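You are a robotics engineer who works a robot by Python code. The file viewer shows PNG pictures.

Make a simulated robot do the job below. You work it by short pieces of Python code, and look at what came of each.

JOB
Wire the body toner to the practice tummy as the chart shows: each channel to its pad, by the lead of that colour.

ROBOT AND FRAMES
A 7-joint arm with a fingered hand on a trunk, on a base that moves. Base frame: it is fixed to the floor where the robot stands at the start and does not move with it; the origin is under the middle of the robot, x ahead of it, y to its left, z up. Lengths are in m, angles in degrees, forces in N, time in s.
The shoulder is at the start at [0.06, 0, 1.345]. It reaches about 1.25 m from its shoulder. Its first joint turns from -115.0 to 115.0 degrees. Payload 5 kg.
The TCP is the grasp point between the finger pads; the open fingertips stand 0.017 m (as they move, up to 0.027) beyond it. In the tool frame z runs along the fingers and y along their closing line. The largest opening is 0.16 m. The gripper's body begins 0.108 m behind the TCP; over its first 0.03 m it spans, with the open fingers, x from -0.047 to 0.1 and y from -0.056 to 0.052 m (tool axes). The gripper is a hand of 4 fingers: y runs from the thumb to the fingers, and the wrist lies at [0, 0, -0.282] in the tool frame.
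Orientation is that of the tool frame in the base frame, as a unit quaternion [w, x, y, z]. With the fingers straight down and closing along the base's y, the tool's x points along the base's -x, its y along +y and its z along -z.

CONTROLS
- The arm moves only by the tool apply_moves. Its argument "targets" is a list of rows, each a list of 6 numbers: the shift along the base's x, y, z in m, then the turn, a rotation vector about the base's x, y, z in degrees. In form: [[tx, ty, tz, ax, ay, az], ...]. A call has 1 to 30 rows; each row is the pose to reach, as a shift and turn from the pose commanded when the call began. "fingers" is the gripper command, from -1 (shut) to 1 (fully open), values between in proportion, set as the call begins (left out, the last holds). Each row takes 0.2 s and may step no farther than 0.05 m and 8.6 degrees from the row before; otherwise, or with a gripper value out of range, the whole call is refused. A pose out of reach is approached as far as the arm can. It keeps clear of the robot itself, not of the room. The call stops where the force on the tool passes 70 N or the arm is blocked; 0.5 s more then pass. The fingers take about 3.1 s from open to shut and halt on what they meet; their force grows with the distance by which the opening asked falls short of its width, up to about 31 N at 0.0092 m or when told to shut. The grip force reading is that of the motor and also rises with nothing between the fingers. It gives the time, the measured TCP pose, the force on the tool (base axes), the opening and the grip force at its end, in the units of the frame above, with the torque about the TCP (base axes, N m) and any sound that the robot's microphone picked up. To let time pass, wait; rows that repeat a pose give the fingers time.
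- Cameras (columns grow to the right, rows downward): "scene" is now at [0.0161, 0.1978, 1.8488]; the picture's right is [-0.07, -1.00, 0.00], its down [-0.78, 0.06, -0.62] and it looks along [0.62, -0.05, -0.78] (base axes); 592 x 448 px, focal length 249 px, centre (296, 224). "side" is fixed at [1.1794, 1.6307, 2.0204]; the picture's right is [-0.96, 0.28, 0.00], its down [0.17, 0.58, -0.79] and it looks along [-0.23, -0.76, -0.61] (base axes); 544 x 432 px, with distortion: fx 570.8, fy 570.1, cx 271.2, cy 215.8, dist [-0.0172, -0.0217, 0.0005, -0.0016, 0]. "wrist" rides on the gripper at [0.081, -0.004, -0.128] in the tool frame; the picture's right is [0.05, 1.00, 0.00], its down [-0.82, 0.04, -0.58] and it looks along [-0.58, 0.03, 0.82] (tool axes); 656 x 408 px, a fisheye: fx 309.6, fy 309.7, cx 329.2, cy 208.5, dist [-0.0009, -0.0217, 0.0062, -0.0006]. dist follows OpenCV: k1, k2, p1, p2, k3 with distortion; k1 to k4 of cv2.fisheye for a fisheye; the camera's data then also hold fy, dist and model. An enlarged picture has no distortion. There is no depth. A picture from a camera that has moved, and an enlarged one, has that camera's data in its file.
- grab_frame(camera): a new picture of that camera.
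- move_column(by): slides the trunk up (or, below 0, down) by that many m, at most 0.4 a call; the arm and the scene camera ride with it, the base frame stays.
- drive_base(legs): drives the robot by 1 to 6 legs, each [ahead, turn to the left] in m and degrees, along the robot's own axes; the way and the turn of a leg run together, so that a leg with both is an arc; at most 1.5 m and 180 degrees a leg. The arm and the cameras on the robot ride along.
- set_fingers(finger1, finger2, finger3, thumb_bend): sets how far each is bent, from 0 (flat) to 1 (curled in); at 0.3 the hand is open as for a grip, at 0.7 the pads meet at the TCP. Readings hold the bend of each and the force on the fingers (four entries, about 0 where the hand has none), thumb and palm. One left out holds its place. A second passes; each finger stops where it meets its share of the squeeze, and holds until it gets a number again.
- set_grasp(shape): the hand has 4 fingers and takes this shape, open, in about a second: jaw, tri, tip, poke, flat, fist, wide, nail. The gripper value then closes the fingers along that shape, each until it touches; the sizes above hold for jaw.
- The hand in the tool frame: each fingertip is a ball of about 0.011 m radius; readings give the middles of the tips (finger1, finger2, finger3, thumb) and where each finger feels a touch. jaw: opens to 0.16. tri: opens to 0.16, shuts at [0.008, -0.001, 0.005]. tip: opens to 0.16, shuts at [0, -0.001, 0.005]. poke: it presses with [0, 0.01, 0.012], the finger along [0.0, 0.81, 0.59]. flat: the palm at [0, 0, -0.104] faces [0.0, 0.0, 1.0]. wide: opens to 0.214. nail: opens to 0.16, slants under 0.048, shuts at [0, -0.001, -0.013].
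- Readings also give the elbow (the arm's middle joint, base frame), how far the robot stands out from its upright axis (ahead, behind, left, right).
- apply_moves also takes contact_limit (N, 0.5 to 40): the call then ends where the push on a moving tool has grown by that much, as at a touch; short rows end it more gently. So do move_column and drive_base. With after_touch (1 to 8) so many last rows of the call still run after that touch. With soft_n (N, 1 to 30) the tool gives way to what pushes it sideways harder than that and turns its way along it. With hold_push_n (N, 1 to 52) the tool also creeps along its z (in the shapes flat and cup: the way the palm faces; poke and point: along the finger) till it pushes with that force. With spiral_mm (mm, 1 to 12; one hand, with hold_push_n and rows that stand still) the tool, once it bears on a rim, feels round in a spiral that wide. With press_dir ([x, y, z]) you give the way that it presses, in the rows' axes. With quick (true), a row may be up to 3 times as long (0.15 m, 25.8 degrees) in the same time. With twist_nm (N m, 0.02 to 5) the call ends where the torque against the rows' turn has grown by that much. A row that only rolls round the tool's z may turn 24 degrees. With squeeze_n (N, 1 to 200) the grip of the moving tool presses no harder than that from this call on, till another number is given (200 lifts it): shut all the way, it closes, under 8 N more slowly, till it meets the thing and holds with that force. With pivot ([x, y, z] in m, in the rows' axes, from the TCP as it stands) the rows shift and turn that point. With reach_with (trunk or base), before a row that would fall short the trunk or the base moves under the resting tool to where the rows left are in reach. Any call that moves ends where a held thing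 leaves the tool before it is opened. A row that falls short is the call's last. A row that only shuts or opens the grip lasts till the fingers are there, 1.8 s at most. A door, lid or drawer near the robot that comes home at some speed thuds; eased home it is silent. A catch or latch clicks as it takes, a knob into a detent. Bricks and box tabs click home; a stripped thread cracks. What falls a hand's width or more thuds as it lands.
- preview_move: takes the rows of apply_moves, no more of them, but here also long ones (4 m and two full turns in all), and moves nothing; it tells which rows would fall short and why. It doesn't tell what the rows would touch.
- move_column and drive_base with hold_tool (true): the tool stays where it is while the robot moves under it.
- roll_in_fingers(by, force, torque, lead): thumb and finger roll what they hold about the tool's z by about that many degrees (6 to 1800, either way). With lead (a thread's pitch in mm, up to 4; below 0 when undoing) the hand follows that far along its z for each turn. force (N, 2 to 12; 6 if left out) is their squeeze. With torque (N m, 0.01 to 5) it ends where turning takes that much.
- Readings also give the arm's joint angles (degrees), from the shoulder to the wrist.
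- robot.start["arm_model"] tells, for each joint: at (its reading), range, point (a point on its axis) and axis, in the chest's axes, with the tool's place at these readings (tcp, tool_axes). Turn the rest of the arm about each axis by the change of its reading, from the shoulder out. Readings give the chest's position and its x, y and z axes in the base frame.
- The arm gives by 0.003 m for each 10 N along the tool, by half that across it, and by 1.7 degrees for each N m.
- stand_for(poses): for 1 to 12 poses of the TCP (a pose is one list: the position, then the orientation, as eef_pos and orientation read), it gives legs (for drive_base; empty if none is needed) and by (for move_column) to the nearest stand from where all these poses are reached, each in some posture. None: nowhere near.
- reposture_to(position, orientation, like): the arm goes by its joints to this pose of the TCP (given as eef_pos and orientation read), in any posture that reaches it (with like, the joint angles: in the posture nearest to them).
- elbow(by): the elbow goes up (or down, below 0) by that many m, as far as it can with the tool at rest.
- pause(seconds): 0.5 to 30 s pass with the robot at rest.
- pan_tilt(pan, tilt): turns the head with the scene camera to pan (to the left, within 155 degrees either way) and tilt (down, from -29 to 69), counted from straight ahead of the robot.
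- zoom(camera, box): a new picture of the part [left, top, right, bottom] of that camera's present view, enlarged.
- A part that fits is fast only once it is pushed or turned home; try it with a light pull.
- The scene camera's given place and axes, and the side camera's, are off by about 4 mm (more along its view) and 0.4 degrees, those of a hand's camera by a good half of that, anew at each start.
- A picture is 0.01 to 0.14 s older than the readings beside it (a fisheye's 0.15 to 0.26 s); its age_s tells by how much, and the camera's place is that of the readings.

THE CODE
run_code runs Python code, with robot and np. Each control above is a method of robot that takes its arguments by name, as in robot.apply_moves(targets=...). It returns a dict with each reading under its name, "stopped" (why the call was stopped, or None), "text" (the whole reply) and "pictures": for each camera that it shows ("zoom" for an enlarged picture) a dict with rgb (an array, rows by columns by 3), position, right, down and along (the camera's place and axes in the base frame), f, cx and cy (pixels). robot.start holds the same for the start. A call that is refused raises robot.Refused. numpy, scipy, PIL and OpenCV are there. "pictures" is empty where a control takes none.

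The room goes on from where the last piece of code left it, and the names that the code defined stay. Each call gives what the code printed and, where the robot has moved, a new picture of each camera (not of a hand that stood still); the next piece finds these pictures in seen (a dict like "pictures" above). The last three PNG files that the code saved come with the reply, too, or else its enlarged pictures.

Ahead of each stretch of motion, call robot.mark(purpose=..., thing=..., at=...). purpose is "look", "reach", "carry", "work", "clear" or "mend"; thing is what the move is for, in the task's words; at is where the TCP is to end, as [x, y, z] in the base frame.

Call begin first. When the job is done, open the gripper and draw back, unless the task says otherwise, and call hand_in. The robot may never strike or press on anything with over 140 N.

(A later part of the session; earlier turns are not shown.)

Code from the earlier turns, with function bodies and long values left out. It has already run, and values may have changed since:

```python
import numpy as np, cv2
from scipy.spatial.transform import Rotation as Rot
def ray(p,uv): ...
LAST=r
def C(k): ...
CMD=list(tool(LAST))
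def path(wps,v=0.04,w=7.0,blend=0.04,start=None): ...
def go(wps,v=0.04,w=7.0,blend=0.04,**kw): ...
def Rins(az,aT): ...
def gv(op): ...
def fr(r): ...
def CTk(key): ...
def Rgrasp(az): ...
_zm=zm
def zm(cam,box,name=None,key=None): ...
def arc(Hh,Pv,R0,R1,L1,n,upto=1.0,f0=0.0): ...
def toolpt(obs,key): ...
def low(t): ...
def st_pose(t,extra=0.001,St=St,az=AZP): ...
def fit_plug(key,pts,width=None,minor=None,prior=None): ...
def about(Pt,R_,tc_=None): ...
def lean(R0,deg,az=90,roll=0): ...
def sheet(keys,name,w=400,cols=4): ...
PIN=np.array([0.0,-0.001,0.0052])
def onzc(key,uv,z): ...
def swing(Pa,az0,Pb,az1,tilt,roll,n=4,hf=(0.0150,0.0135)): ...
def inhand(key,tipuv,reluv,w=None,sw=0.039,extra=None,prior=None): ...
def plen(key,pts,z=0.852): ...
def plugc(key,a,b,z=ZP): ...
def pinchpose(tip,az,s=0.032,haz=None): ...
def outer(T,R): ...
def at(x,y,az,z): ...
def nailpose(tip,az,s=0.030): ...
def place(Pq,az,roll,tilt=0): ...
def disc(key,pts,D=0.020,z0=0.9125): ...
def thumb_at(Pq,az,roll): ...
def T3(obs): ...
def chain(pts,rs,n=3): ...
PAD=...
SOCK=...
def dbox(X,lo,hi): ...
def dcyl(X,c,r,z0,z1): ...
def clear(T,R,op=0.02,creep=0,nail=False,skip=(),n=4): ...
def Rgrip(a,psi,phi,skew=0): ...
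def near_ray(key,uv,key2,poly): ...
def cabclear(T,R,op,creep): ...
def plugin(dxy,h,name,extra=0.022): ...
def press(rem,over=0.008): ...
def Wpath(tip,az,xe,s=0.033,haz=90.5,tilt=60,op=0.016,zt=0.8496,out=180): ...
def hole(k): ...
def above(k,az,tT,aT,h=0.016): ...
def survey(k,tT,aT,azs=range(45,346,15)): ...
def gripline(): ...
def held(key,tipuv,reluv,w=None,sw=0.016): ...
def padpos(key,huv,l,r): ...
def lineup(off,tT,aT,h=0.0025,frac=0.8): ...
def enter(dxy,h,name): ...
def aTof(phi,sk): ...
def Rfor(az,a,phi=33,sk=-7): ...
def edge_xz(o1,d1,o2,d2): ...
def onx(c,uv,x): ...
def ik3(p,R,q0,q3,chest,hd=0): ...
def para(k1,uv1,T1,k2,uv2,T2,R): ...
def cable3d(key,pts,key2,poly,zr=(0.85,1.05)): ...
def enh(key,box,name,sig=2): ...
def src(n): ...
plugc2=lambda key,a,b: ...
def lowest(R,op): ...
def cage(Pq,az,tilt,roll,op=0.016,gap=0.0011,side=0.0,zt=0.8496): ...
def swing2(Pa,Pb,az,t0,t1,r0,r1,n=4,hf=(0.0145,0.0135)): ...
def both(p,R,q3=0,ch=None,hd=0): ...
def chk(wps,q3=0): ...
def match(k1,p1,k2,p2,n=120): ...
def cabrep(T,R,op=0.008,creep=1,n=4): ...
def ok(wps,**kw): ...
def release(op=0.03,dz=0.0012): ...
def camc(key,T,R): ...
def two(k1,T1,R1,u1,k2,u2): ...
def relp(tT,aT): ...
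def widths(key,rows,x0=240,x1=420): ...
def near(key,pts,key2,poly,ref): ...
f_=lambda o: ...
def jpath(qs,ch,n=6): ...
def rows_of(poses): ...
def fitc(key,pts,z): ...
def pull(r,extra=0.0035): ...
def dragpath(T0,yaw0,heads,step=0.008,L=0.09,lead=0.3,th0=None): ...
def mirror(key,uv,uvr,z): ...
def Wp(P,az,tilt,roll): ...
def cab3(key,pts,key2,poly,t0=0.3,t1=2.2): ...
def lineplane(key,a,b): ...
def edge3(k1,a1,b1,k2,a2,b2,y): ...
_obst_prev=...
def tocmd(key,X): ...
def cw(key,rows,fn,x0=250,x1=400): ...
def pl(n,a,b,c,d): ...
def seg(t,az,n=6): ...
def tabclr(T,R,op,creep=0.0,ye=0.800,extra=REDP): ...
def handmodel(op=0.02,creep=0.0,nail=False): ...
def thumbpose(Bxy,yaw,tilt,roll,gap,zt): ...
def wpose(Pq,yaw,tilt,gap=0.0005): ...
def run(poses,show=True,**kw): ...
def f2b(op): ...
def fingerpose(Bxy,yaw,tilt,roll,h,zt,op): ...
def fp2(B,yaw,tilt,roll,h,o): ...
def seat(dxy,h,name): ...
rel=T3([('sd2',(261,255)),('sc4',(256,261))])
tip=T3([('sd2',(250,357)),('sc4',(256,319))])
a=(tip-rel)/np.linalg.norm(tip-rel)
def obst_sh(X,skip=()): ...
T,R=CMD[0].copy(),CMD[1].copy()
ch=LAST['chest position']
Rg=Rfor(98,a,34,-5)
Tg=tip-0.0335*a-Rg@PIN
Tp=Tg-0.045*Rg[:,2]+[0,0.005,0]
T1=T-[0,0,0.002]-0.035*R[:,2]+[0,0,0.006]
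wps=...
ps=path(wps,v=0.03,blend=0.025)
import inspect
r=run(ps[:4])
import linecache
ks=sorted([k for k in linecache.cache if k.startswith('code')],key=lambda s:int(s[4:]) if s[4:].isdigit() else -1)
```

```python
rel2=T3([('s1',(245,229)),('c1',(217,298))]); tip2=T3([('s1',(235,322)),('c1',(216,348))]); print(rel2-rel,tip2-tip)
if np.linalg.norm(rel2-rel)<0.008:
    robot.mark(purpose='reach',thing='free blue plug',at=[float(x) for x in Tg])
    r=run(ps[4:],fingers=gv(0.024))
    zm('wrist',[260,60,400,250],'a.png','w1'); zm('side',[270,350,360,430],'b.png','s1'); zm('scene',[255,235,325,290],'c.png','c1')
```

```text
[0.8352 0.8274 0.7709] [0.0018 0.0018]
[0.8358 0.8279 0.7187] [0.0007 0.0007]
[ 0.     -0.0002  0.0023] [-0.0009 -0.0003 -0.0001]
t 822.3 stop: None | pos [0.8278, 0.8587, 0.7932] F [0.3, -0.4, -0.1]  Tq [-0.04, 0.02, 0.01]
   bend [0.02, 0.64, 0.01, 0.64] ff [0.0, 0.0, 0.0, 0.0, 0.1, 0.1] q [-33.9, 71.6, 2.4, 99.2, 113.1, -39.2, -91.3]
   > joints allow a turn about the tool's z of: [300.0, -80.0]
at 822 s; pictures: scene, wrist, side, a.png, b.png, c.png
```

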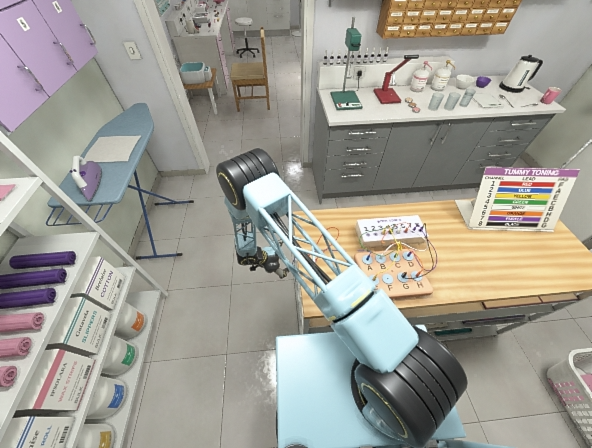

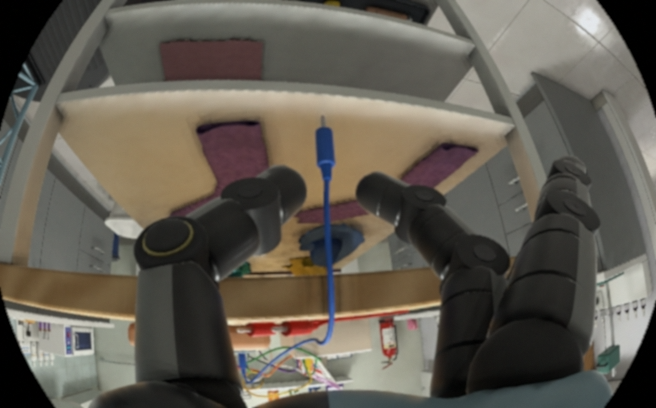

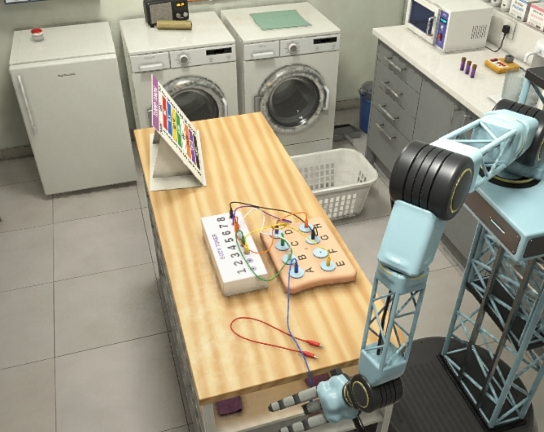

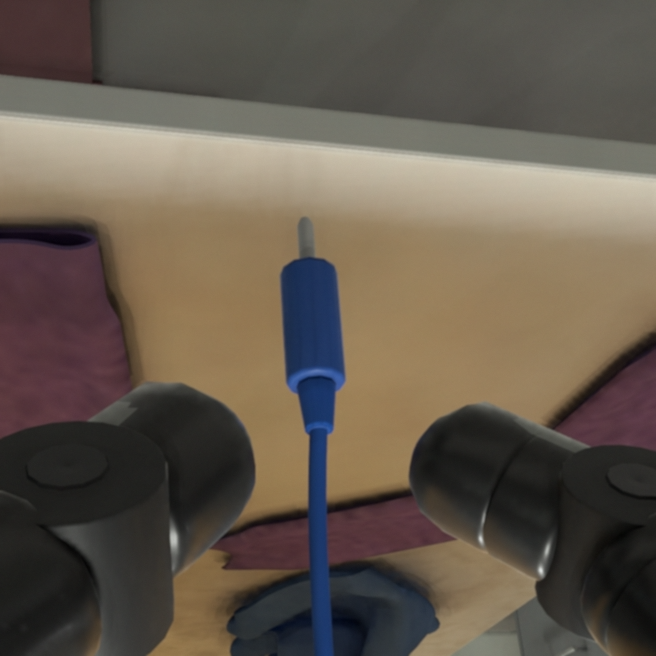

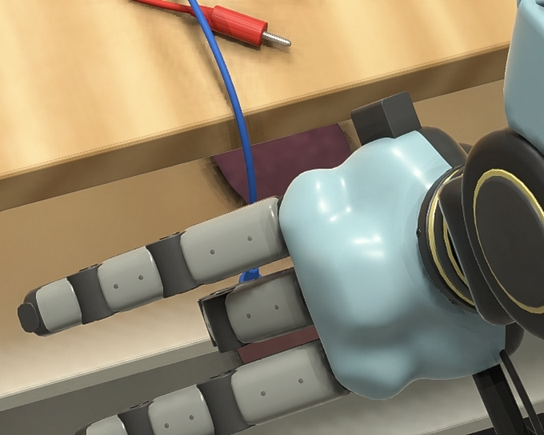

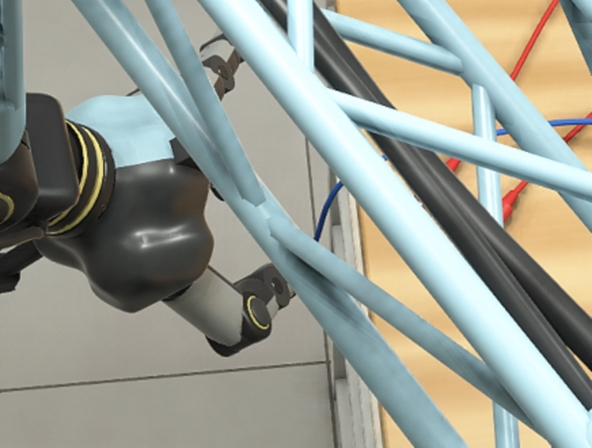

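```python
T,R=CMD[0].copy(),CMD[1].copy()
def near(key,uv,X):
    o,d=ray(C(key),uv); d=d/np.linalg.norm(d); Y=o+d*((X-o)@d); print(Y,'miss',np.round(Y-X,4)); return Y
t3=near('w1',(305,217),tip2); r3=near('w1',(319,429),0.5*(rel+rel2)); print(np.linalg.norm(t3-r3),(t3-r3)/np.linalg.norm(t3-r3))
tc,rc=tocmd('w1',t3),tocmd('w1',r3); print(tc,rc)
widths('w1',[280,320,365],260,380)
for mn in (-0.5,-0.58,-0.66):
    tT_,aT_=fit_plug('w1',{0:(305,217),0.050:(319,429)},width=(0.036,58.5),minor=mn); print(T+R@tT_,T+R@(tT_-0.05*aT_),R@aT_)
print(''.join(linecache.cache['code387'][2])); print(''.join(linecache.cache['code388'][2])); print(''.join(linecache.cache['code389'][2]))
```

```text
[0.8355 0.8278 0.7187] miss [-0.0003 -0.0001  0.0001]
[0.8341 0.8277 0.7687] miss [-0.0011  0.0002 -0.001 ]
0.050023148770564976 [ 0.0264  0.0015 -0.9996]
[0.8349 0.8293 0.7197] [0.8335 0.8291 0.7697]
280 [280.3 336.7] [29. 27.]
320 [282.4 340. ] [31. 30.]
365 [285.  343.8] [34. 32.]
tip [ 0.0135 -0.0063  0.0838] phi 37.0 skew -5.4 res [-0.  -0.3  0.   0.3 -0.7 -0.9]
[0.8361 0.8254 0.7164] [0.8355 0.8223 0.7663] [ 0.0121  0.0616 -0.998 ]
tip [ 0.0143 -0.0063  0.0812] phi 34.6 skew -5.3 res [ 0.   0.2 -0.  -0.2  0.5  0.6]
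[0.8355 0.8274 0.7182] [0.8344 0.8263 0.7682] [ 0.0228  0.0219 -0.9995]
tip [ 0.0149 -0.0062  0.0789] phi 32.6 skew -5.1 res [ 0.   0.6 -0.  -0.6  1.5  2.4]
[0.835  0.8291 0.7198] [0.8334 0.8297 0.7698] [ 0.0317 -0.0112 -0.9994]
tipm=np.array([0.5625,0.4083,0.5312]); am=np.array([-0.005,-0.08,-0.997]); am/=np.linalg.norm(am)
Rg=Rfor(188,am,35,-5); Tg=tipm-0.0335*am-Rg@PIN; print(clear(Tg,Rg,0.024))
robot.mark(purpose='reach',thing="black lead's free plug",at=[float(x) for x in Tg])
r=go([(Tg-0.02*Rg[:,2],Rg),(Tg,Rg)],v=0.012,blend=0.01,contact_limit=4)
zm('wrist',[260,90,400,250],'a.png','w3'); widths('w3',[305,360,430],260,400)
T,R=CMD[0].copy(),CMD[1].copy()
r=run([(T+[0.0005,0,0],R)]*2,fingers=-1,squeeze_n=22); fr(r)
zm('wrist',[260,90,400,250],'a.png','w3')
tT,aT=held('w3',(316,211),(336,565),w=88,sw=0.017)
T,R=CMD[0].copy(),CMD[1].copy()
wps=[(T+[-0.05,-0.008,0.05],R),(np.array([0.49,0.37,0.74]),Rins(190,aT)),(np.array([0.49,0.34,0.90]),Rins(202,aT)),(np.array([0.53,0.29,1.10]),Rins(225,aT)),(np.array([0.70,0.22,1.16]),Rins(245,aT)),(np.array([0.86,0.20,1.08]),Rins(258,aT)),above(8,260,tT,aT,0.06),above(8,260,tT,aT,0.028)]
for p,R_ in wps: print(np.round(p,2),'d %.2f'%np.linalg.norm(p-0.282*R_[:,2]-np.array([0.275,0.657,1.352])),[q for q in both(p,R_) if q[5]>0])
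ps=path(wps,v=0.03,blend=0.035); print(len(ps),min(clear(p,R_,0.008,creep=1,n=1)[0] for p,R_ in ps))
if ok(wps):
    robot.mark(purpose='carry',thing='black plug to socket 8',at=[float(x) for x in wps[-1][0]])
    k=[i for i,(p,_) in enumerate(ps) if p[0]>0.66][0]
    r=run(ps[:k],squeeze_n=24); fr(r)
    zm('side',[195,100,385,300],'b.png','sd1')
at 822 s; pictures: none, as the robot has not moved
```

```python
tipm=np.array([0.8352,0.8284,0.7190]); am=np.array([0.026,0.005,-0.9996]); am/=np.linalg.norm(am)
Rg=Rfor(98,am,34,-5); Tg=tipm-0.0335*am-Rg@PIN; print(Tg,clear(Tg,Rg,0.024))
robot.mark(purpose='reach',thing="blue lead's free plug",at=[float(x) for x in Tg])
r=go([(Tg-0.02*Rg[:,2],Rg),(Tg,Rg)],v=0.012,blend=0.01,contact_limit=4)
zm('wrist',[260,90,400,250],'a.png','w3'); widths('w3',[305,360,430],260,400)
```

```text
[0.8343 0.8312 0.7569] [(31.7, 'f3', 'table'), (34.8, 'th', 'table'), (48.6, 'palm', 'table'), (50.5, 'f2', 'table')]
t 824.7 stop: None | pos [0.835, 0.8315, 0.7568] F [0.2, -0.1, -0.1]  Tq [0.02, -0.03, 0.01]
   bend [0.02, 0.64, 0.01, 0.64] ff [0.0, 0.0, 0.0, 0.0, 0.1, 0.0] q [-32.7, 75.6, 0.9, 97.2, 110.3, -37.4, -89.7]
   > joints allow a turn about the tool's z of: [300.0, -80.0]
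305 [285.6 369.4] [11. 13.]
360 [288.1 370.1 377.2] [13.  4. 15.]
430 [291.6 317.8 382.6] [12.  3. 13.]
at 825 s; pictures: scene, wrist, side, a.png
```

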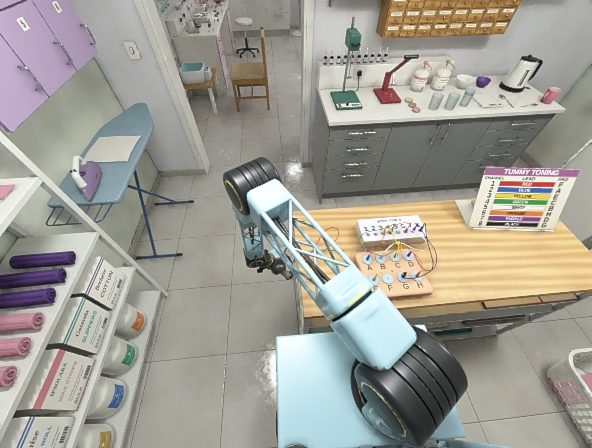

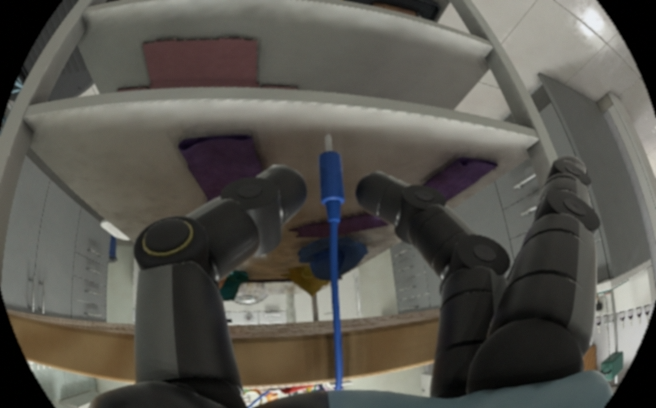

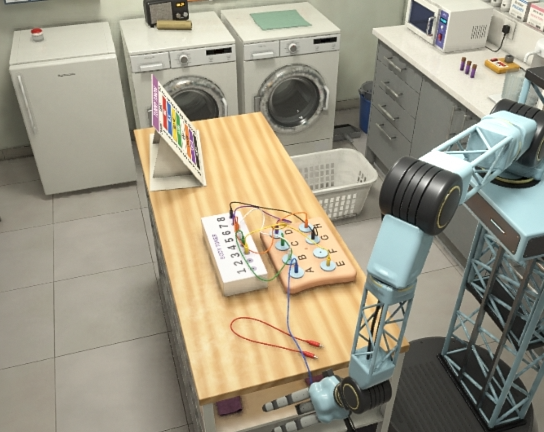

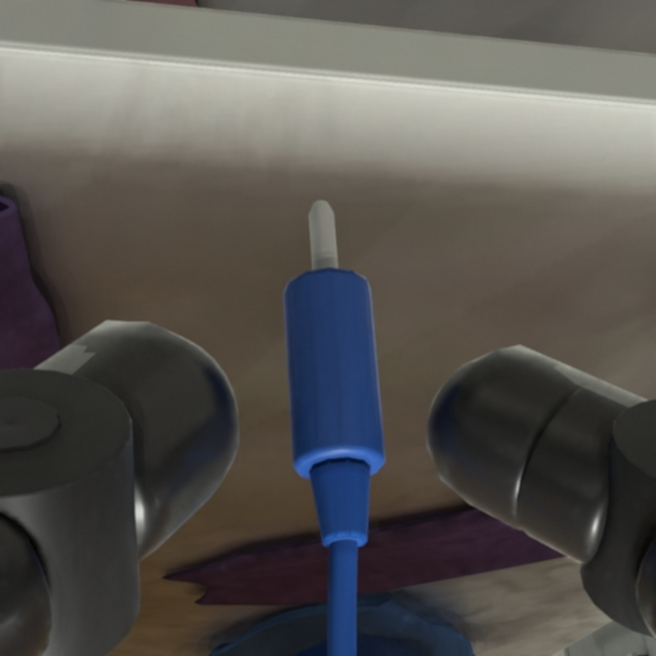

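```python
T,R=CMD[0].copy(),CMD[1].copy()
r=run([(T+[0,0,-0.001],R)]*2,fingers=-1,squeeze_n=22); fr(r)
zm('wrist',[260,90,400,250],'a.png','w3'); widths('w3',[305,360,430],260,400)
zm('side',[205,195,335,305],'b.png','sd1'); zm('scene',[350,210,440,290],'c.png','sc1')
```

```text
t 825.6 stop: None | pos [0.8351, 0.8317, 0.7567] F [-0.5, -0.1, -0.2]  Tq [0.04, -0.03, 0.02]
   bend [0.03, 0.67, 0.01, 0.67] ff [0.0, 0.3, 0.0, 0.1, 0.2, 0.0] q [-32.7, 75.6, 0.9, 97.2, 110.3, -37.4, -89.7]
   > touch: [-, [-0.0006, 0.0064, 0.0055], -, [0.0003, -0.0055, 0.0049]]
   > joints allow a turn about the tool's z of: [300.0, -80.0]
825.6 tip op 0.0118 bend [0.03, 0.67, 0.01, 0.67] tips [[0.0297, 0.1211, -0.0122], [0.001, 0.0164, 0.0052], [-0.0299, 0.1258, -0.015], [-0.0001, -0.0176, 0.0038]] ff [0.0, 0.3, 0.0, 0.1, 0.2, 0.0]
305 [281.1 365.1] [13. 14.]
360 [283.7 365.3 372.9] [13.  4. 15.]
430 [274.5 286.7 377.7 390. ] [14. 16. 15. 15.]
at 826 s; pictures: scene, wrist, side, a.png, b.png, c.png
```

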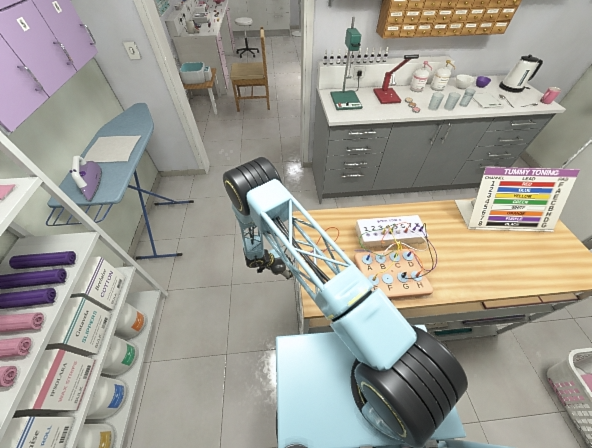

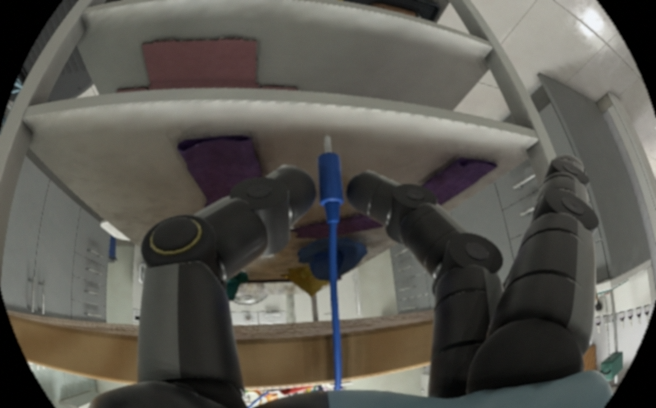

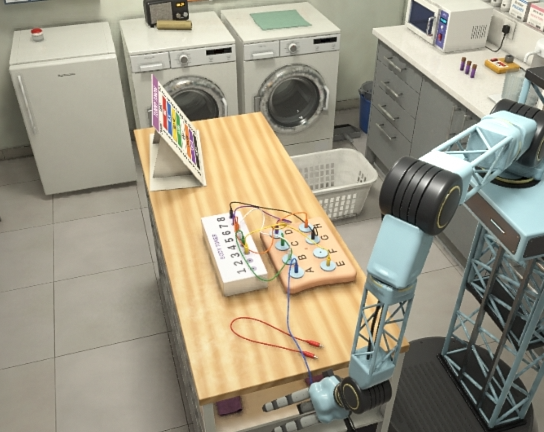

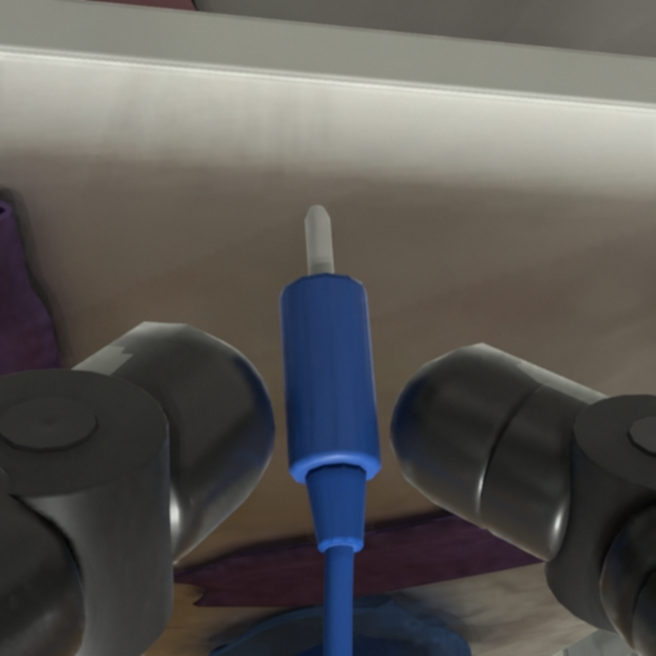

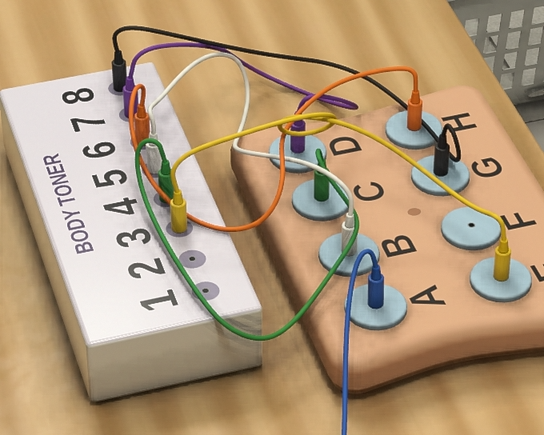

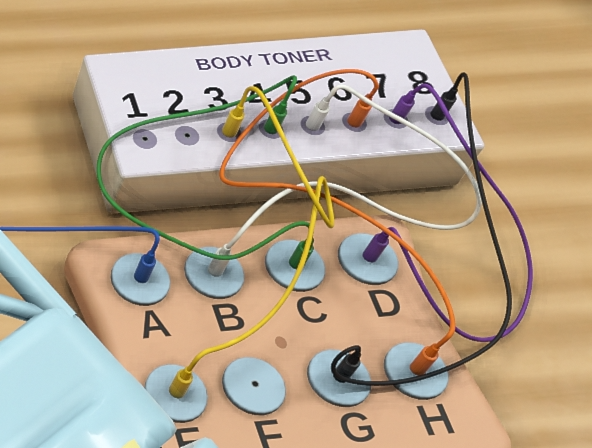

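```python
T,R=CMD[0].copy(),CMD[1].copy()
r=run([(T,R)]*2,fingers=-1,squeeze_n=22); fr(r)
zm('wrist',[260,90,400,250],'a.png','w3'); widths('w3',[305,360,430],260,400)
```

```text
t 826.5 stop: None | pos [0.8351, 0.8317, 0.7567] F [0.1, -0.2, 0.7] [0.47, -0.15, -0.06] Tq [-0.04, 0.02, -0.04]
   bend [0.14, 0.69, 0.12, 0.68] ff [0.0, 19.4, 0.0, 0.1, 19.4, 0.0] q [-32.7, 75.6, 0.9, 97.2, 110.3, -37.4, -89.7]
   > touch: [-, [0.0, 0.005, 0.0062], -, [-0.0007, -0.0059, 0.0045]]
   > joints allow a turn about the tool's z of: [300.0, -80.0]
826.5 tip op 0.0088 bend [0.14, 0.69, 0.12, 0.68] tips [[0.0293, 0.1103, -0.0029], [0.0005, 0.0131, 0.0052], [-0.0296, 0.1118, -0.005], [-0.0001, -0.0158, 0.0025]] ff [0.0, 19.4, 0.0, 0.1, 19.4, 0.0]
305 [280.7 364.4] [11. 12.]
360 [276.7 282.6 297.7 356.9 368.2] [ 7. 10.  5.  3. 13.]
430 [301.1 310.1 354.5 362.3] [ 3.  8.  4. 12.]
at 826 s; pictures: scene, wrist, side, a.png
```

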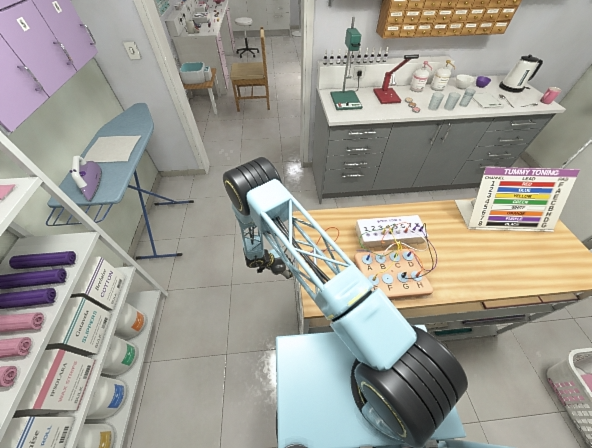

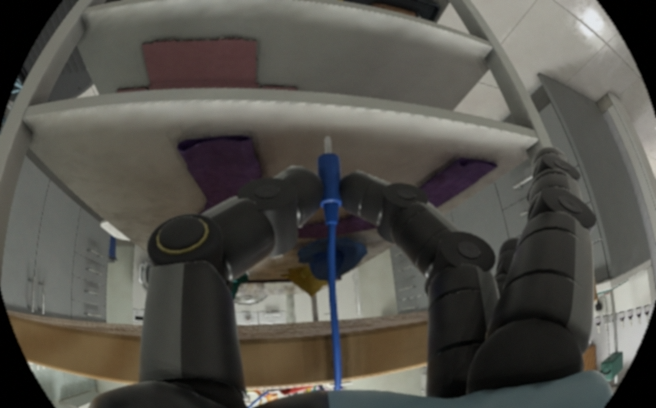

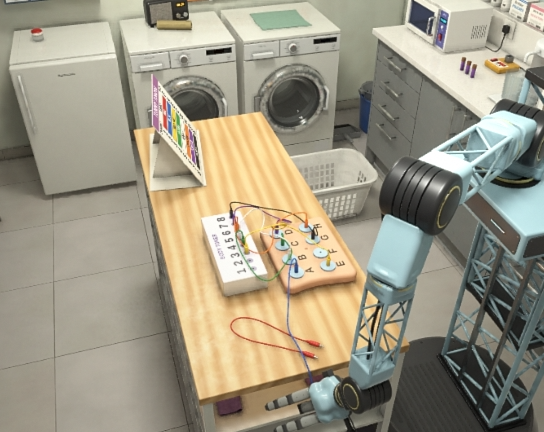

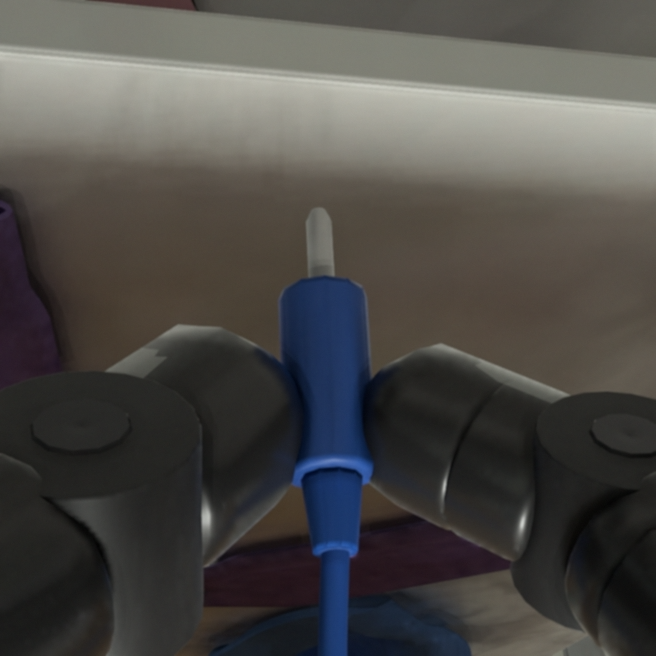

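```python
tT,aT=held('w3',(318,207),(336,551),w=83,sw=0.017)
print(SOCK,PAD)
T,R=CMD[0].copy(),CMD[1].copy()
for az_ in (60,70,80,90,100):
    p,R_=above(2,az_,tT,aT,-0.014); print(az_,clear(p,R_,0.008,creep=1,n=4),[q for q in both(p,R_) if q[5]<0])
```

```text
tip [ 0.0181 -0.003   0.0326] phi 36.8 skew -4.5 s 32.5 res [1.  3.1] G [-0.0006 -0.0004  0.0061]
{1: (0.8867, 0.4646), 2: (0.8871, 0.4286), 3: (0.8875, 0.3925), 4: (0.8878, 0.3565), 5: (0.8882, 0.3205), 6: (0.8886, 0.2845), 7: (0.889, 0.2485), 8: (0.8894, 0.2125)} {'A': (0.7668, 0.4954), 'B': (0.7677, 0.4354), 'C': (0.7686, 0.3694), 'D': (0.7694, 0.3094), 'E': (0.6687, 0.494), 'F': (0.6696, 0.434), 'G': (0.6705, 0.3681), 'H': (0.6713, 0.3081)}
60 [(-3.8, 'f1', 'toner'), (1.7, 'th', 'toner'), (6.8, 'f2', 'toner'), (16.5, 'f2', 'plug3')] [[6, 60, 0, 97, 128, -48, -113]]
70 [(-3.3, 'f1', 'toner'), (1.7, 'th', 'toner'), (6.8, 'f2', 'toner'), (19.2, 'f2', 'plug3')] [[5, 59, 0, 102, 118, -43, -112]]
80 [(-3.6, 'f1', 'toner'), (1.7, 'th', 'toner'), (6.8, 'f2', 'toner'), (21.8, 'f2', 'plug3')] [[5, 57, 0, 106, 107, -39, -109]]
90 [(-3.8, 'f1', 'toner'), (1.7, 'th', 'toner'), (6.8, 'f2', 'toner'), (23.0, 'th', 'plug3')] [[6, 56, 0, 111, 93, -36, -105]]
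100 [(-3.8, 'f1', 'toner'), (1.7, 'th', 'toner'), (6.8, 'f2', 'toner'), (19.3, 'th', 'plug3')] [[7, 55, 0, 115, 77, -34, -99]]
at 826 s; pictures: none, as the robot has not moved
```

```python
T,R=CMD[0].copy(),CMD[1].copy()
tT2,aT2=R.T@(tipm-T),R.T@am; print(tT2,aT2,tT,aT)
aT=aT+aT2; aT/=np.linalg.norm(aT); tT=0.5*(tT+tT2)
for az_ in (70,80,90,100,110):
    p,R_=above(2,az_,tT,aT,-0.014); print(az_,clear(p,R_,0.008,creep=1,n=3),clear(p,R_,0.008,creep=0.5,n=3))
AZ=88
wps=[(T+[0,0.028,0.03],R),(np.array([0.838,0.865,0.90]),Rins(98,aT)),(np.array([0.845,0.80,1.04]),Rins(96,aT)),(np.array([0.87,0.64,1.11]),Rins(92,aT)),(np.array([0.886,0.47,1.07]),Rins(AZ,aT)),above(2,AZ,tT,aT,0.06),above(2,AZ,tT,aT,0.028)]
ps=path(wps,v=0.03,blend=0.035)
for p,R_ in ps: print(np.round(p,3),'cable %.3f'%np.linalg.norm(p+[0,0,0.012]-[0.7668,0.4954,0.9325]),clear(p,R_,0.008,creep=1,n=1),[q for q in both(p,R_) if q[5]<0])
ok(wps)
```

```text
[ 0.0181 -0.0038  0.032 ] [ 0.5571 -0.0872  0.8259] [ 0.0181 -0.003   0.0326] [ 0.5973 -0.0792  0.7981]
70 [(-2.4, 'f1', 'toner'), (1.5, 'th', 'toner'), (6.6, 'f2', 'toner')] [(1.5, 'th', 'toner'), (6.6, 'f2', 'toner'), (14.5, 'f1', 'toner')]
80 [(-2.7, 'f1', 'toner'), (1.5, 'th', 'toner'), (6.6, 'f2', 'toner')] [(1.5, 'th', 'toner'), (6.6, 'f2', 'toner'), (13.4, 'f1', 'toner')]
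90 [(-3.0, 'f1', 'toner'), (1.5, 'th', 'toner'), (6.6, 'f2', 'toner')] [(1.5, 'th', 'toner'), (6.6, 'f2', 'toner'), (10.3, 'f1', 'toner')]
100 [(-3.0, 'f1', 'toner'), (1.5, 'th', 'toner'), (6.6, 'f2', 'toner')] [(1.5, 'th', 'toner'), (6.6, 'f2', 'toner'), (6.9, 'f1', 'toner')]
110 [(-3.0, 'f1', 'toner'), (1.5, 'th', 'toner'), (6.6, 'f2', 'toner')] [(1.5, 'th', 'toner'), (6.6, 'f2', 'toner'), (7.4, 'f1', 'toner')]
[0.834 0.839 0.765] cable 0.384 [(30.0, 'f3', 'table')] [[-33, 75, 0, 97, 113, -37, -92]]
[0.835 0.851 0.784] cable 0.387 [(31.7, 'f3', 'table')] [[-34, 73, 0, 98, 116, -38, -94]]
[0.835 0.86  0.811] cable 0.386 [(38.7, 'f3', 'table')] [[-35, 70, 0, 99, 118, -39, -96]]
[0.836 0.862 0.841] cable 0.381 [(42.4, 'th', 'table')] [[-35, 67, 0, 100, 121, -40, -99]]
[0.837 0.863 0.871] cable 0.378 [(44.0, 'th', 'table')] [[-35, 64, 0, 102, 123, -41, -102]]
[0.838 0.86  0.9  ] cable 0.372 [(54.5, 'th', 'table')] [[-35, 61, 0, 103, 124, -42, -104]]
[0.839 0.852 0.928] cable 0.364 [(71.3, 'th', 'table')] [[-34, 58, 0, 105, 125, -43, -106]]
[0.841 0.839 0.956] cable 0.353 [(89.8, 'th', 'table')] [[-33, 55, 0, 107, 126, -44, -107]]
[0.842 0.827 0.983] cable 0.345 [(113.1, 'th', 'table')] [[-32, 52, 0, 109, 126, -44, -109]]
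[0.844 0.814 1.01 ] cable 0.339 [(138.9, 'th', 'table')] [[-31, 49, 0, 111, 127, -45, -111]]
[0.846 0.797 1.033] cable 0.331 [(160.6, 'f1', 'table')] [[-30, 46, 0, 112, 127, -45, -113]]
[0.849 0.775 1.05 ] cable 0.319 [(174.9, 'f1', 'table')] [[-28, 44, 0, 113, 127, -45, -114]]
[0.853 0.748 1.063] cable 0.303 [(187.1, 'f1', 'table')] [[-25, 42, 0, 114, 126, -45, -115]]
[0.857 0.721 1.075] cable 0.288 [(199.1, 'f1', 'table')] [[-22, 41, 0, 115, 125, -45, -116]]
[0.862 0.694 1.087] cable 0.275 [(211.0, 'f1', 'table')] [[-20, 39, 0, 116, 124, -45, -118]]
[0.866 0.666 1.098] cable 0.265 [(220.4, 'th', 'plugA')] [[-17, 38, 0, 117, 124, -44, -120]]
[0.87  0.638 1.104] cable 0.254 [(208.5, 'th', 'plugA')] [[-14, 37, 0, 117, 123, -44, -121]]
[0.873 0.61  1.103] cable 0.240 [(193.5, 'th', 'plugA')] [[-11, 37, 0, 117, 121, -43, -121]]
[0.876 0.581 1.096] cable 0.223 [(176.1, 'th', 'plugA')] [[-8, 38, 0, 117, 119, -42, -121]]
[0.878 0.551 1.089] cable 0.210 [(161.9, 'th', 'plugA')] [[-6, 39, 0, 117, 117, -41, -121]]
[0.881 0.522 1.082] cable 0.200 [(149.0, 'th', 'toner')] [[-3, 40, 0, 116, 115, -40, -121]]
[0.884 0.494 1.074] cable 0.193 [(130.4, 'th', 'plug3')] [[0, 41, 0, 116, 113, -39, -121]]
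[0.886 0.47  1.06 ] cable 0.185 [(105.1, 'th', 'plug3')] [[2, 42, 0, 115, 110, -38, -120]]
[0.887 0.451 1.039] cable 0.174 [(77.1, 'th', 'plug3')] [[4, 45, 0, 114, 107, -37, -118]]
[0.887 0.439 1.012] cable 0.162 [(49.4, 'th', 'plug3')] [[5, 48, 0, 113, 104, -36, -115]]
[0.887 0.433 0.99 ] cable 0.153 [(29.2, 'th', 'plug3')] [[6, 50, 0, 112, 101, -35, -112]]
[0.887 0.433 0.978] cable 0.148 [(23.7, 'th', 'plug3')] [[6, 51, 0, 112, 100, -35, -111]]
every row is in reach
at 826 s; pictures: scene, wrist, side
```

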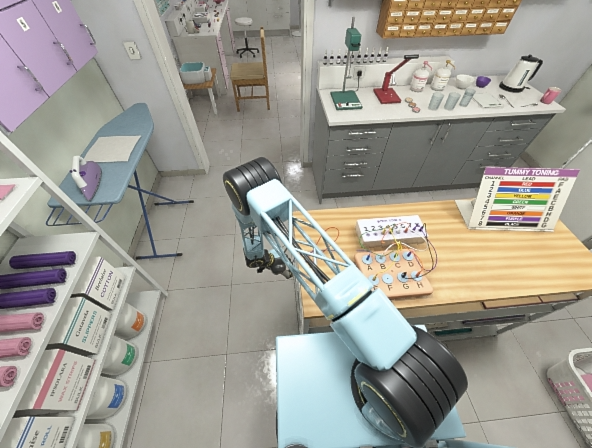

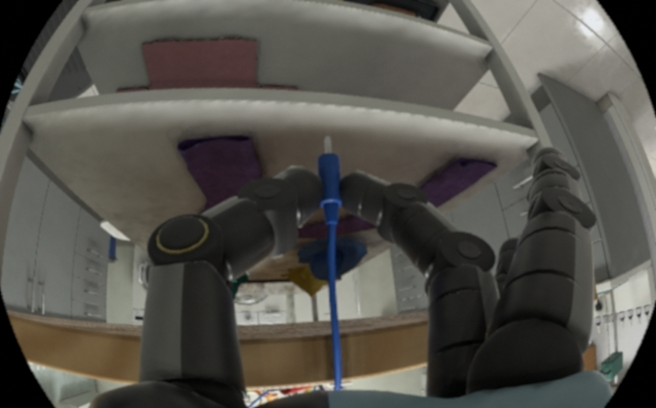

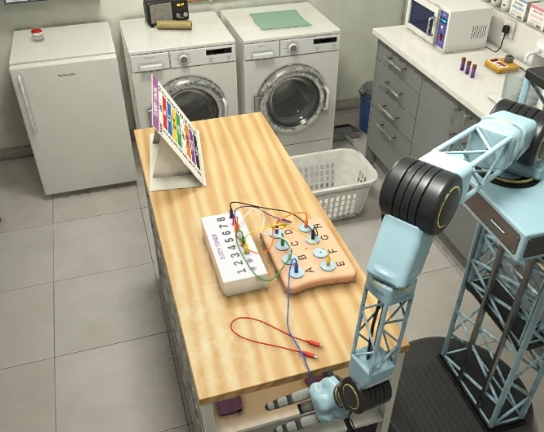

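```python
robot.mark(purpose='carry',thing='blue plug to socket 2',at=[float(x) for x in wps[-1][0]])
r=run(ps[:23],squeeze_n=24); fr(r)
zm('side',[195,180,385,380],'b.png','sd1')
```

```text
t 831.6 stop: None | pos [0.8853, 0.4684, 1.0609] F [-0.2, -0.2, 0.5]  Tq [0.07, 0.01, 0.0]
   bend [0.28, 0.69, 0.27, 0.68] ff [0.1, 20.7, 0.0, 0.0, 20.8, 0.0] q [-1.4, 42.0, -4.0, 115.1, 113.2, -35.4, -122.1]
   > touch: [-, [-0.0007, 0.0059, 0.0054], -, [0.0006, -0.0064, 0.0037]]
   > joints allow a turn about the tool's z of: [330.0, -50.0]
831.6 tip op 0.0086 bend [0.28, 0.69, 0.27, 0.68] tips [[0.0298, 0.0939, 0.0048], [0.0005, 0.0131, 0.0052], [-0.0298, 0.0937, 0.0036], [-0.0001, -0.0158, 0.0025]] ff [0.1, 20.7, 0.0, 0.0, 20.8, 0.0]
at 832 s; pictures: scene, wrist, side, b.png
```

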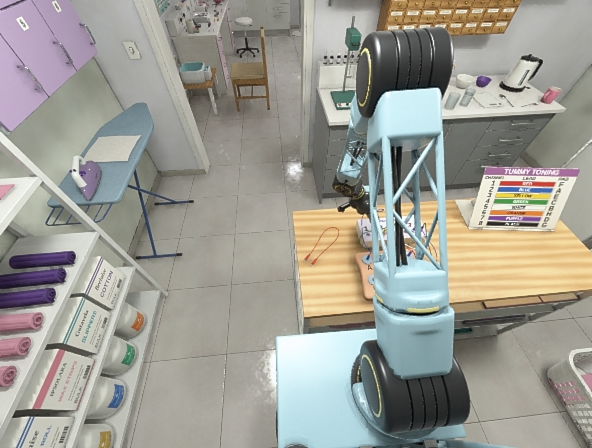

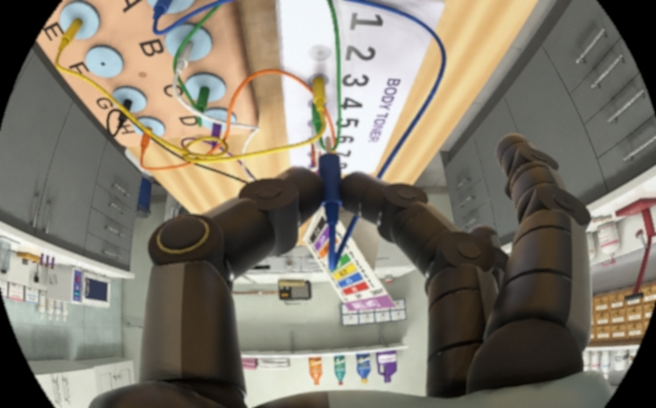

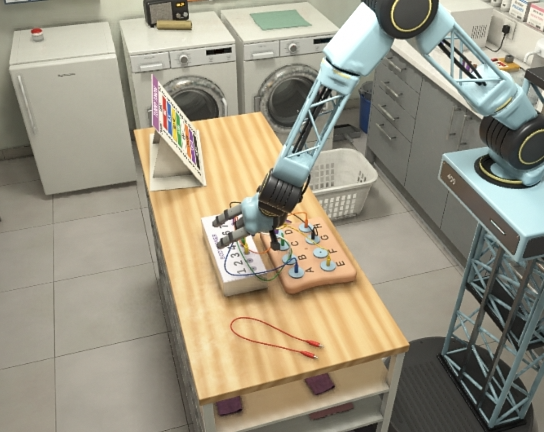

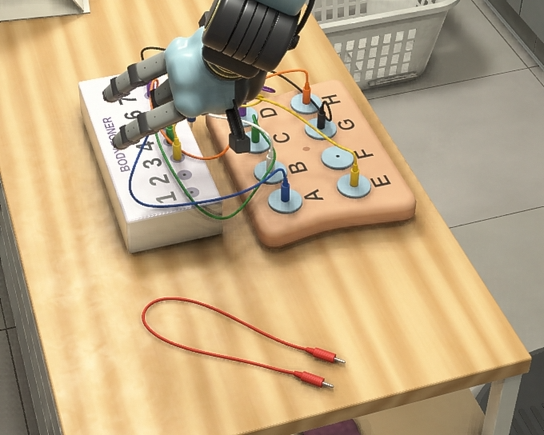

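```python
zm('side',[210,225,310,295],'a.png','sd1'); zm('wrist',[130,0,480,218],'b.png','w1'); zm('scene',[335,205,385,275],'c.png','sc1')
```

```text
at 832 s; pictures: a.png, b.png, c.png
```

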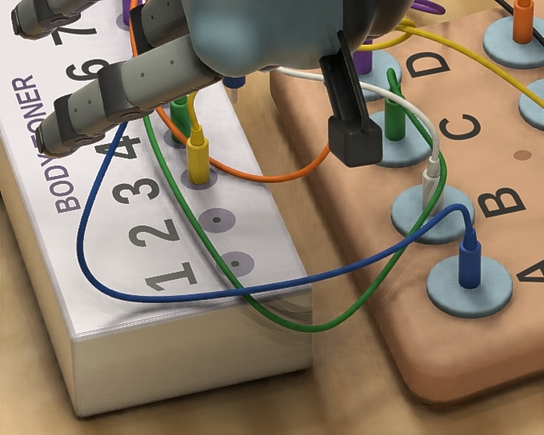

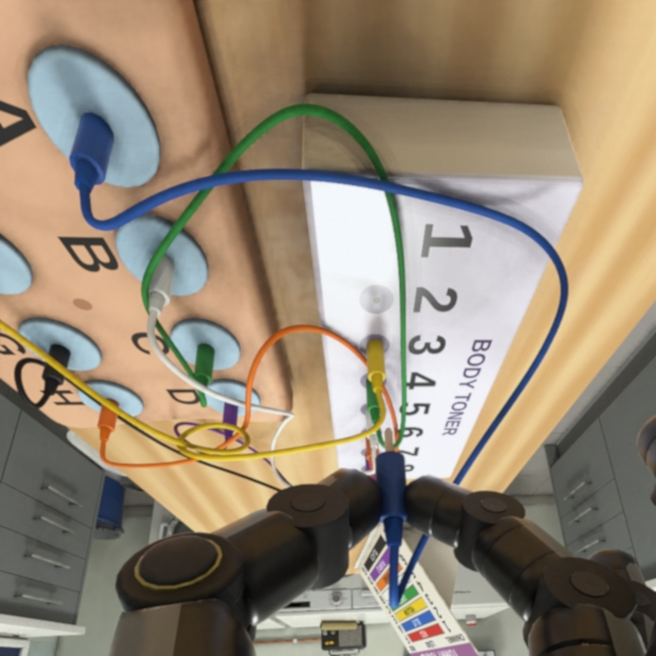

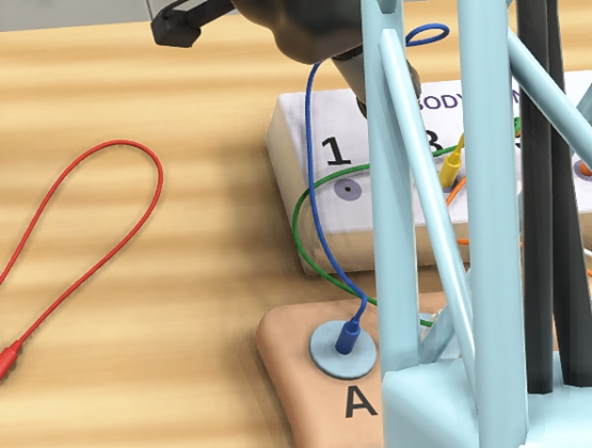

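```python
r=go([above(2,AZ,tT,aT,0.06),above(2,AZ,tT,aT,0.028)],v=0.025,blend=0.02,squeeze_n=24); fr(r)
zm('wrist',[260,90,400,250],'a.png','w3'); zm('side',[230,232,270,272],'b.png','sd2'); zm('wrist',[290,70,370,150],'c.png','w2')
```

```text
t 833.4 stop: None | pos [0.8875, 0.432, 0.979] F [0.7, 0.2, -0.3]  Tq [0.02, 0.0, -0.01]
   bend [0.28, 0.69, 0.27, 0.68] ff [0.0, 20.9, 0.0, 0.0, 20.6, 0.0] q [-1.2, 51.6, -8.2, 111.8, 106.0, -29.6, -114.0]
   > touch: [-, [-0.0004, 0.006, 0.0047], -, [-0.0001, -0.0056, 0.0045]]
   > joints allow a turn about the tool's z of: [330.0, -60.0]
833.4 tip op 0.0086 bend [0.28, 0.69, 0.27, 0.68] tips [[0.0298, 0.0939, 0.0048], [0.0005, 0.0131, 0.0052], [-0.0298, 0.0937, 0.0036], [-0.0001, -0.0158, 0.0025]] ff [0.0, 20.9, 0.0, 0.0, 20.6, 0.0]
at 833 s; pictures: scene, wrist, side, a.png, b.png, c.png
```

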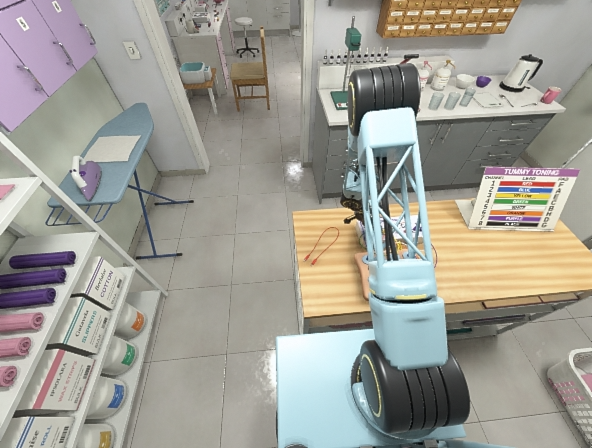

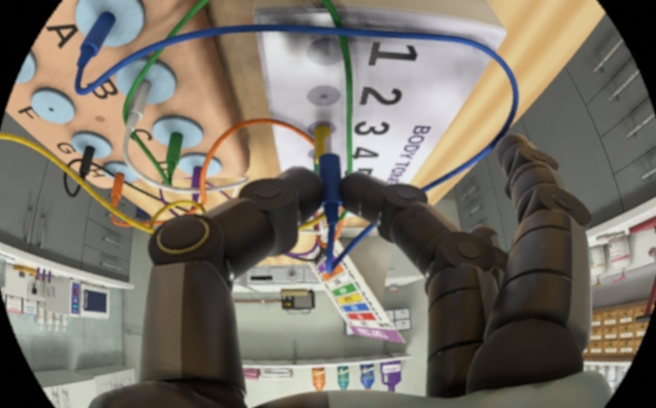

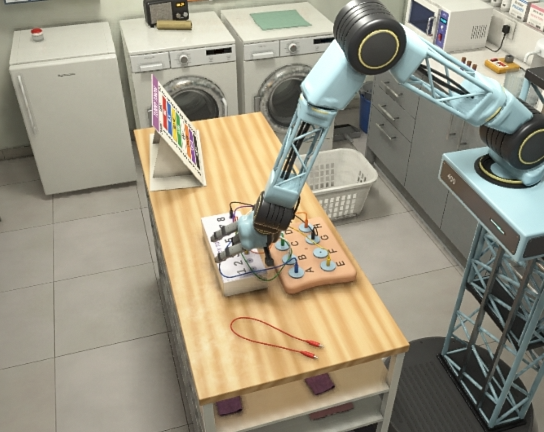

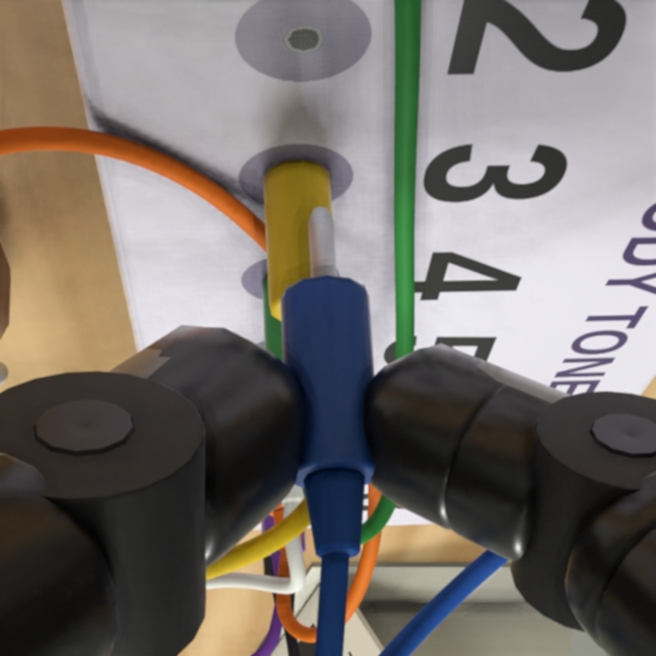

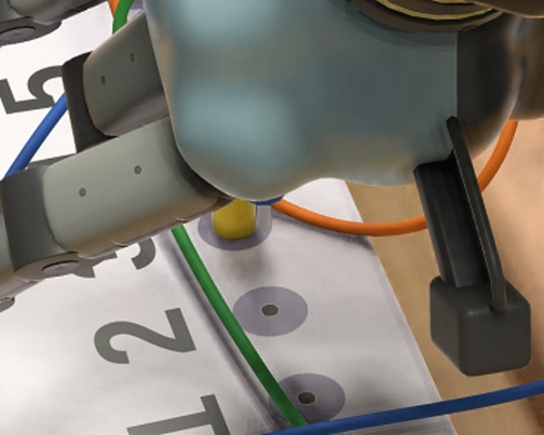

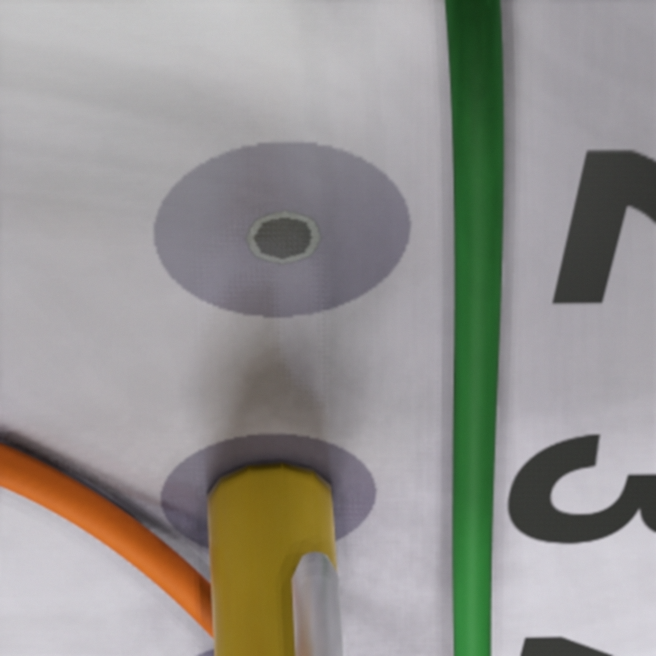

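```python
zm('side',[243,246,259,264],'b.png','sd3')
```

```text
at 833 s; pictures: b.png
```

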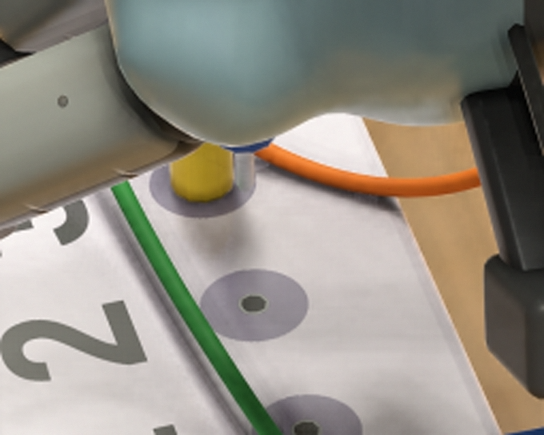

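```python
T,R=CMD[0].copy(),CMD[1].copy()
t3=T3([('w3',(319,206)),('sd3',(246,194))]); h3=T3([('w2',(284,237)),('sd3',(254,303))]); print('tri',t3-h3)
Hc,e=disc('w2',[(154,232),(411,226),(285,141),(283,318),(190,168),(378,166),(190,292),(378,287)]); print(Hc,e)
o,d=ray(CTk('w2'),(284,237)); 
for zz in (Hc[2],0.9132,0.9155): print(zz,onzc('w2',(284,237),zz), T+R@tT-onzc('w2',(284,237),zz))
print(R@aT, T+R@tT, tocmd('w3',t3), tocmd('w2',h3))
```

```text
[0.8889 0.4338 0.9449] [0.0001 0.0001]
[0.8882 0.4344 0.9183] [0.0003 0.0003]
tri [ 0.0007 -0.0006  0.0266]
[0.8866 0.4315 0.9145] [-0.01 -0.07 -0.09  0.04  0.16 -0.01 -0.13  0.1 ]
0.9145074111831792 [0.8867 0.4312 0.9145] [ 0.0004 -0.0026  0.0267]
0.9132 [0.8869 0.4296 0.9132] [ 0.0002 -0.001   0.028 ]
0.9155 [0.8866 0.4324 0.9155] [ 0.0005 -0.0038  0.0257]
[-0. -0. -1.] [0.8871 0.4286 0.9412] [0.8871 0.4345 0.9448] [0.8863 0.435  0.9182]
at 833 s; pictures: none, as the robot has not moved
```

```python
T,R=CMD[0].copy(),CMD[1].copy()
al=R.T@(Rot.from_rotvec([0,np.radians(1.8),0]).apply(R@aT))   # pretend axis, so that the hand rolls finger-side up
R2=Rot.from_rotvec(np.cross(R@al,[0,0,-1.])).as_matrix()@R; print(R2[:,1],R[:,1])
p=hole(2)-[0,0,0.014]-R2@tT; print(clear(p,R2,0.008,creep=1,n=3))
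assert R2[2,1]>R[2,1]
robot.mark(purpose='carry',thing='blue plug to socket 2',at=[float(x) for x in T-[0,0,0.024]])
r=lineup([0.0005,-0.0017,0.0267],tT,al,h=0.003,frac=1.0); fr(r)
zm('wrist',[295,100,360,165],'a.png','w2'); zm('side',[240,245,264,269],'b.png','sd2')
```

```text
[0.9931 0.0241 0.1145] [0.9962 0.0241 0.0832]
[(-0.0, 'f1', 'toner'), (0.9, 'th', 'toner'), (7.1, 'f2', 'toner')]
t 835.1 stop: None | pos [0.8852, 0.4346, 0.9538] F [1.2, 0.5, 0.2]  Tq [-0.02, -0.02, -0.02]
   bend [0.28, 0.69, 0.27, 0.68] ff [0.0, 20.7, 0.0, 0.0, 20.8, 0.0] q [-4.2, 54.2, -11.5, 112.2, 101.5, -26.2, -106.4]
   > touch: [-, [-0.0004, 0.0057, 0.0049], -, [0.0002, -0.0065, 0.0041]]
   > joints allow a turn about the tool's z of: [330.0, -60.0]
835.1 tip op 0.0086 bend [0.28, 0.69, 0.27, 0.68] tips [[0.0298, 0.0939, 0.0048], [0.0005, 0.0131, 0.0052], [-0.0298, 0.0937, 0.0036], [-0.0001, -0.0158, 0.0025]] ff [0.0, 20.7, 0.0, 0.0, 20.8, 0.0]
at 835 s; pictures: scene, wrist, side, a.png, b.png
```

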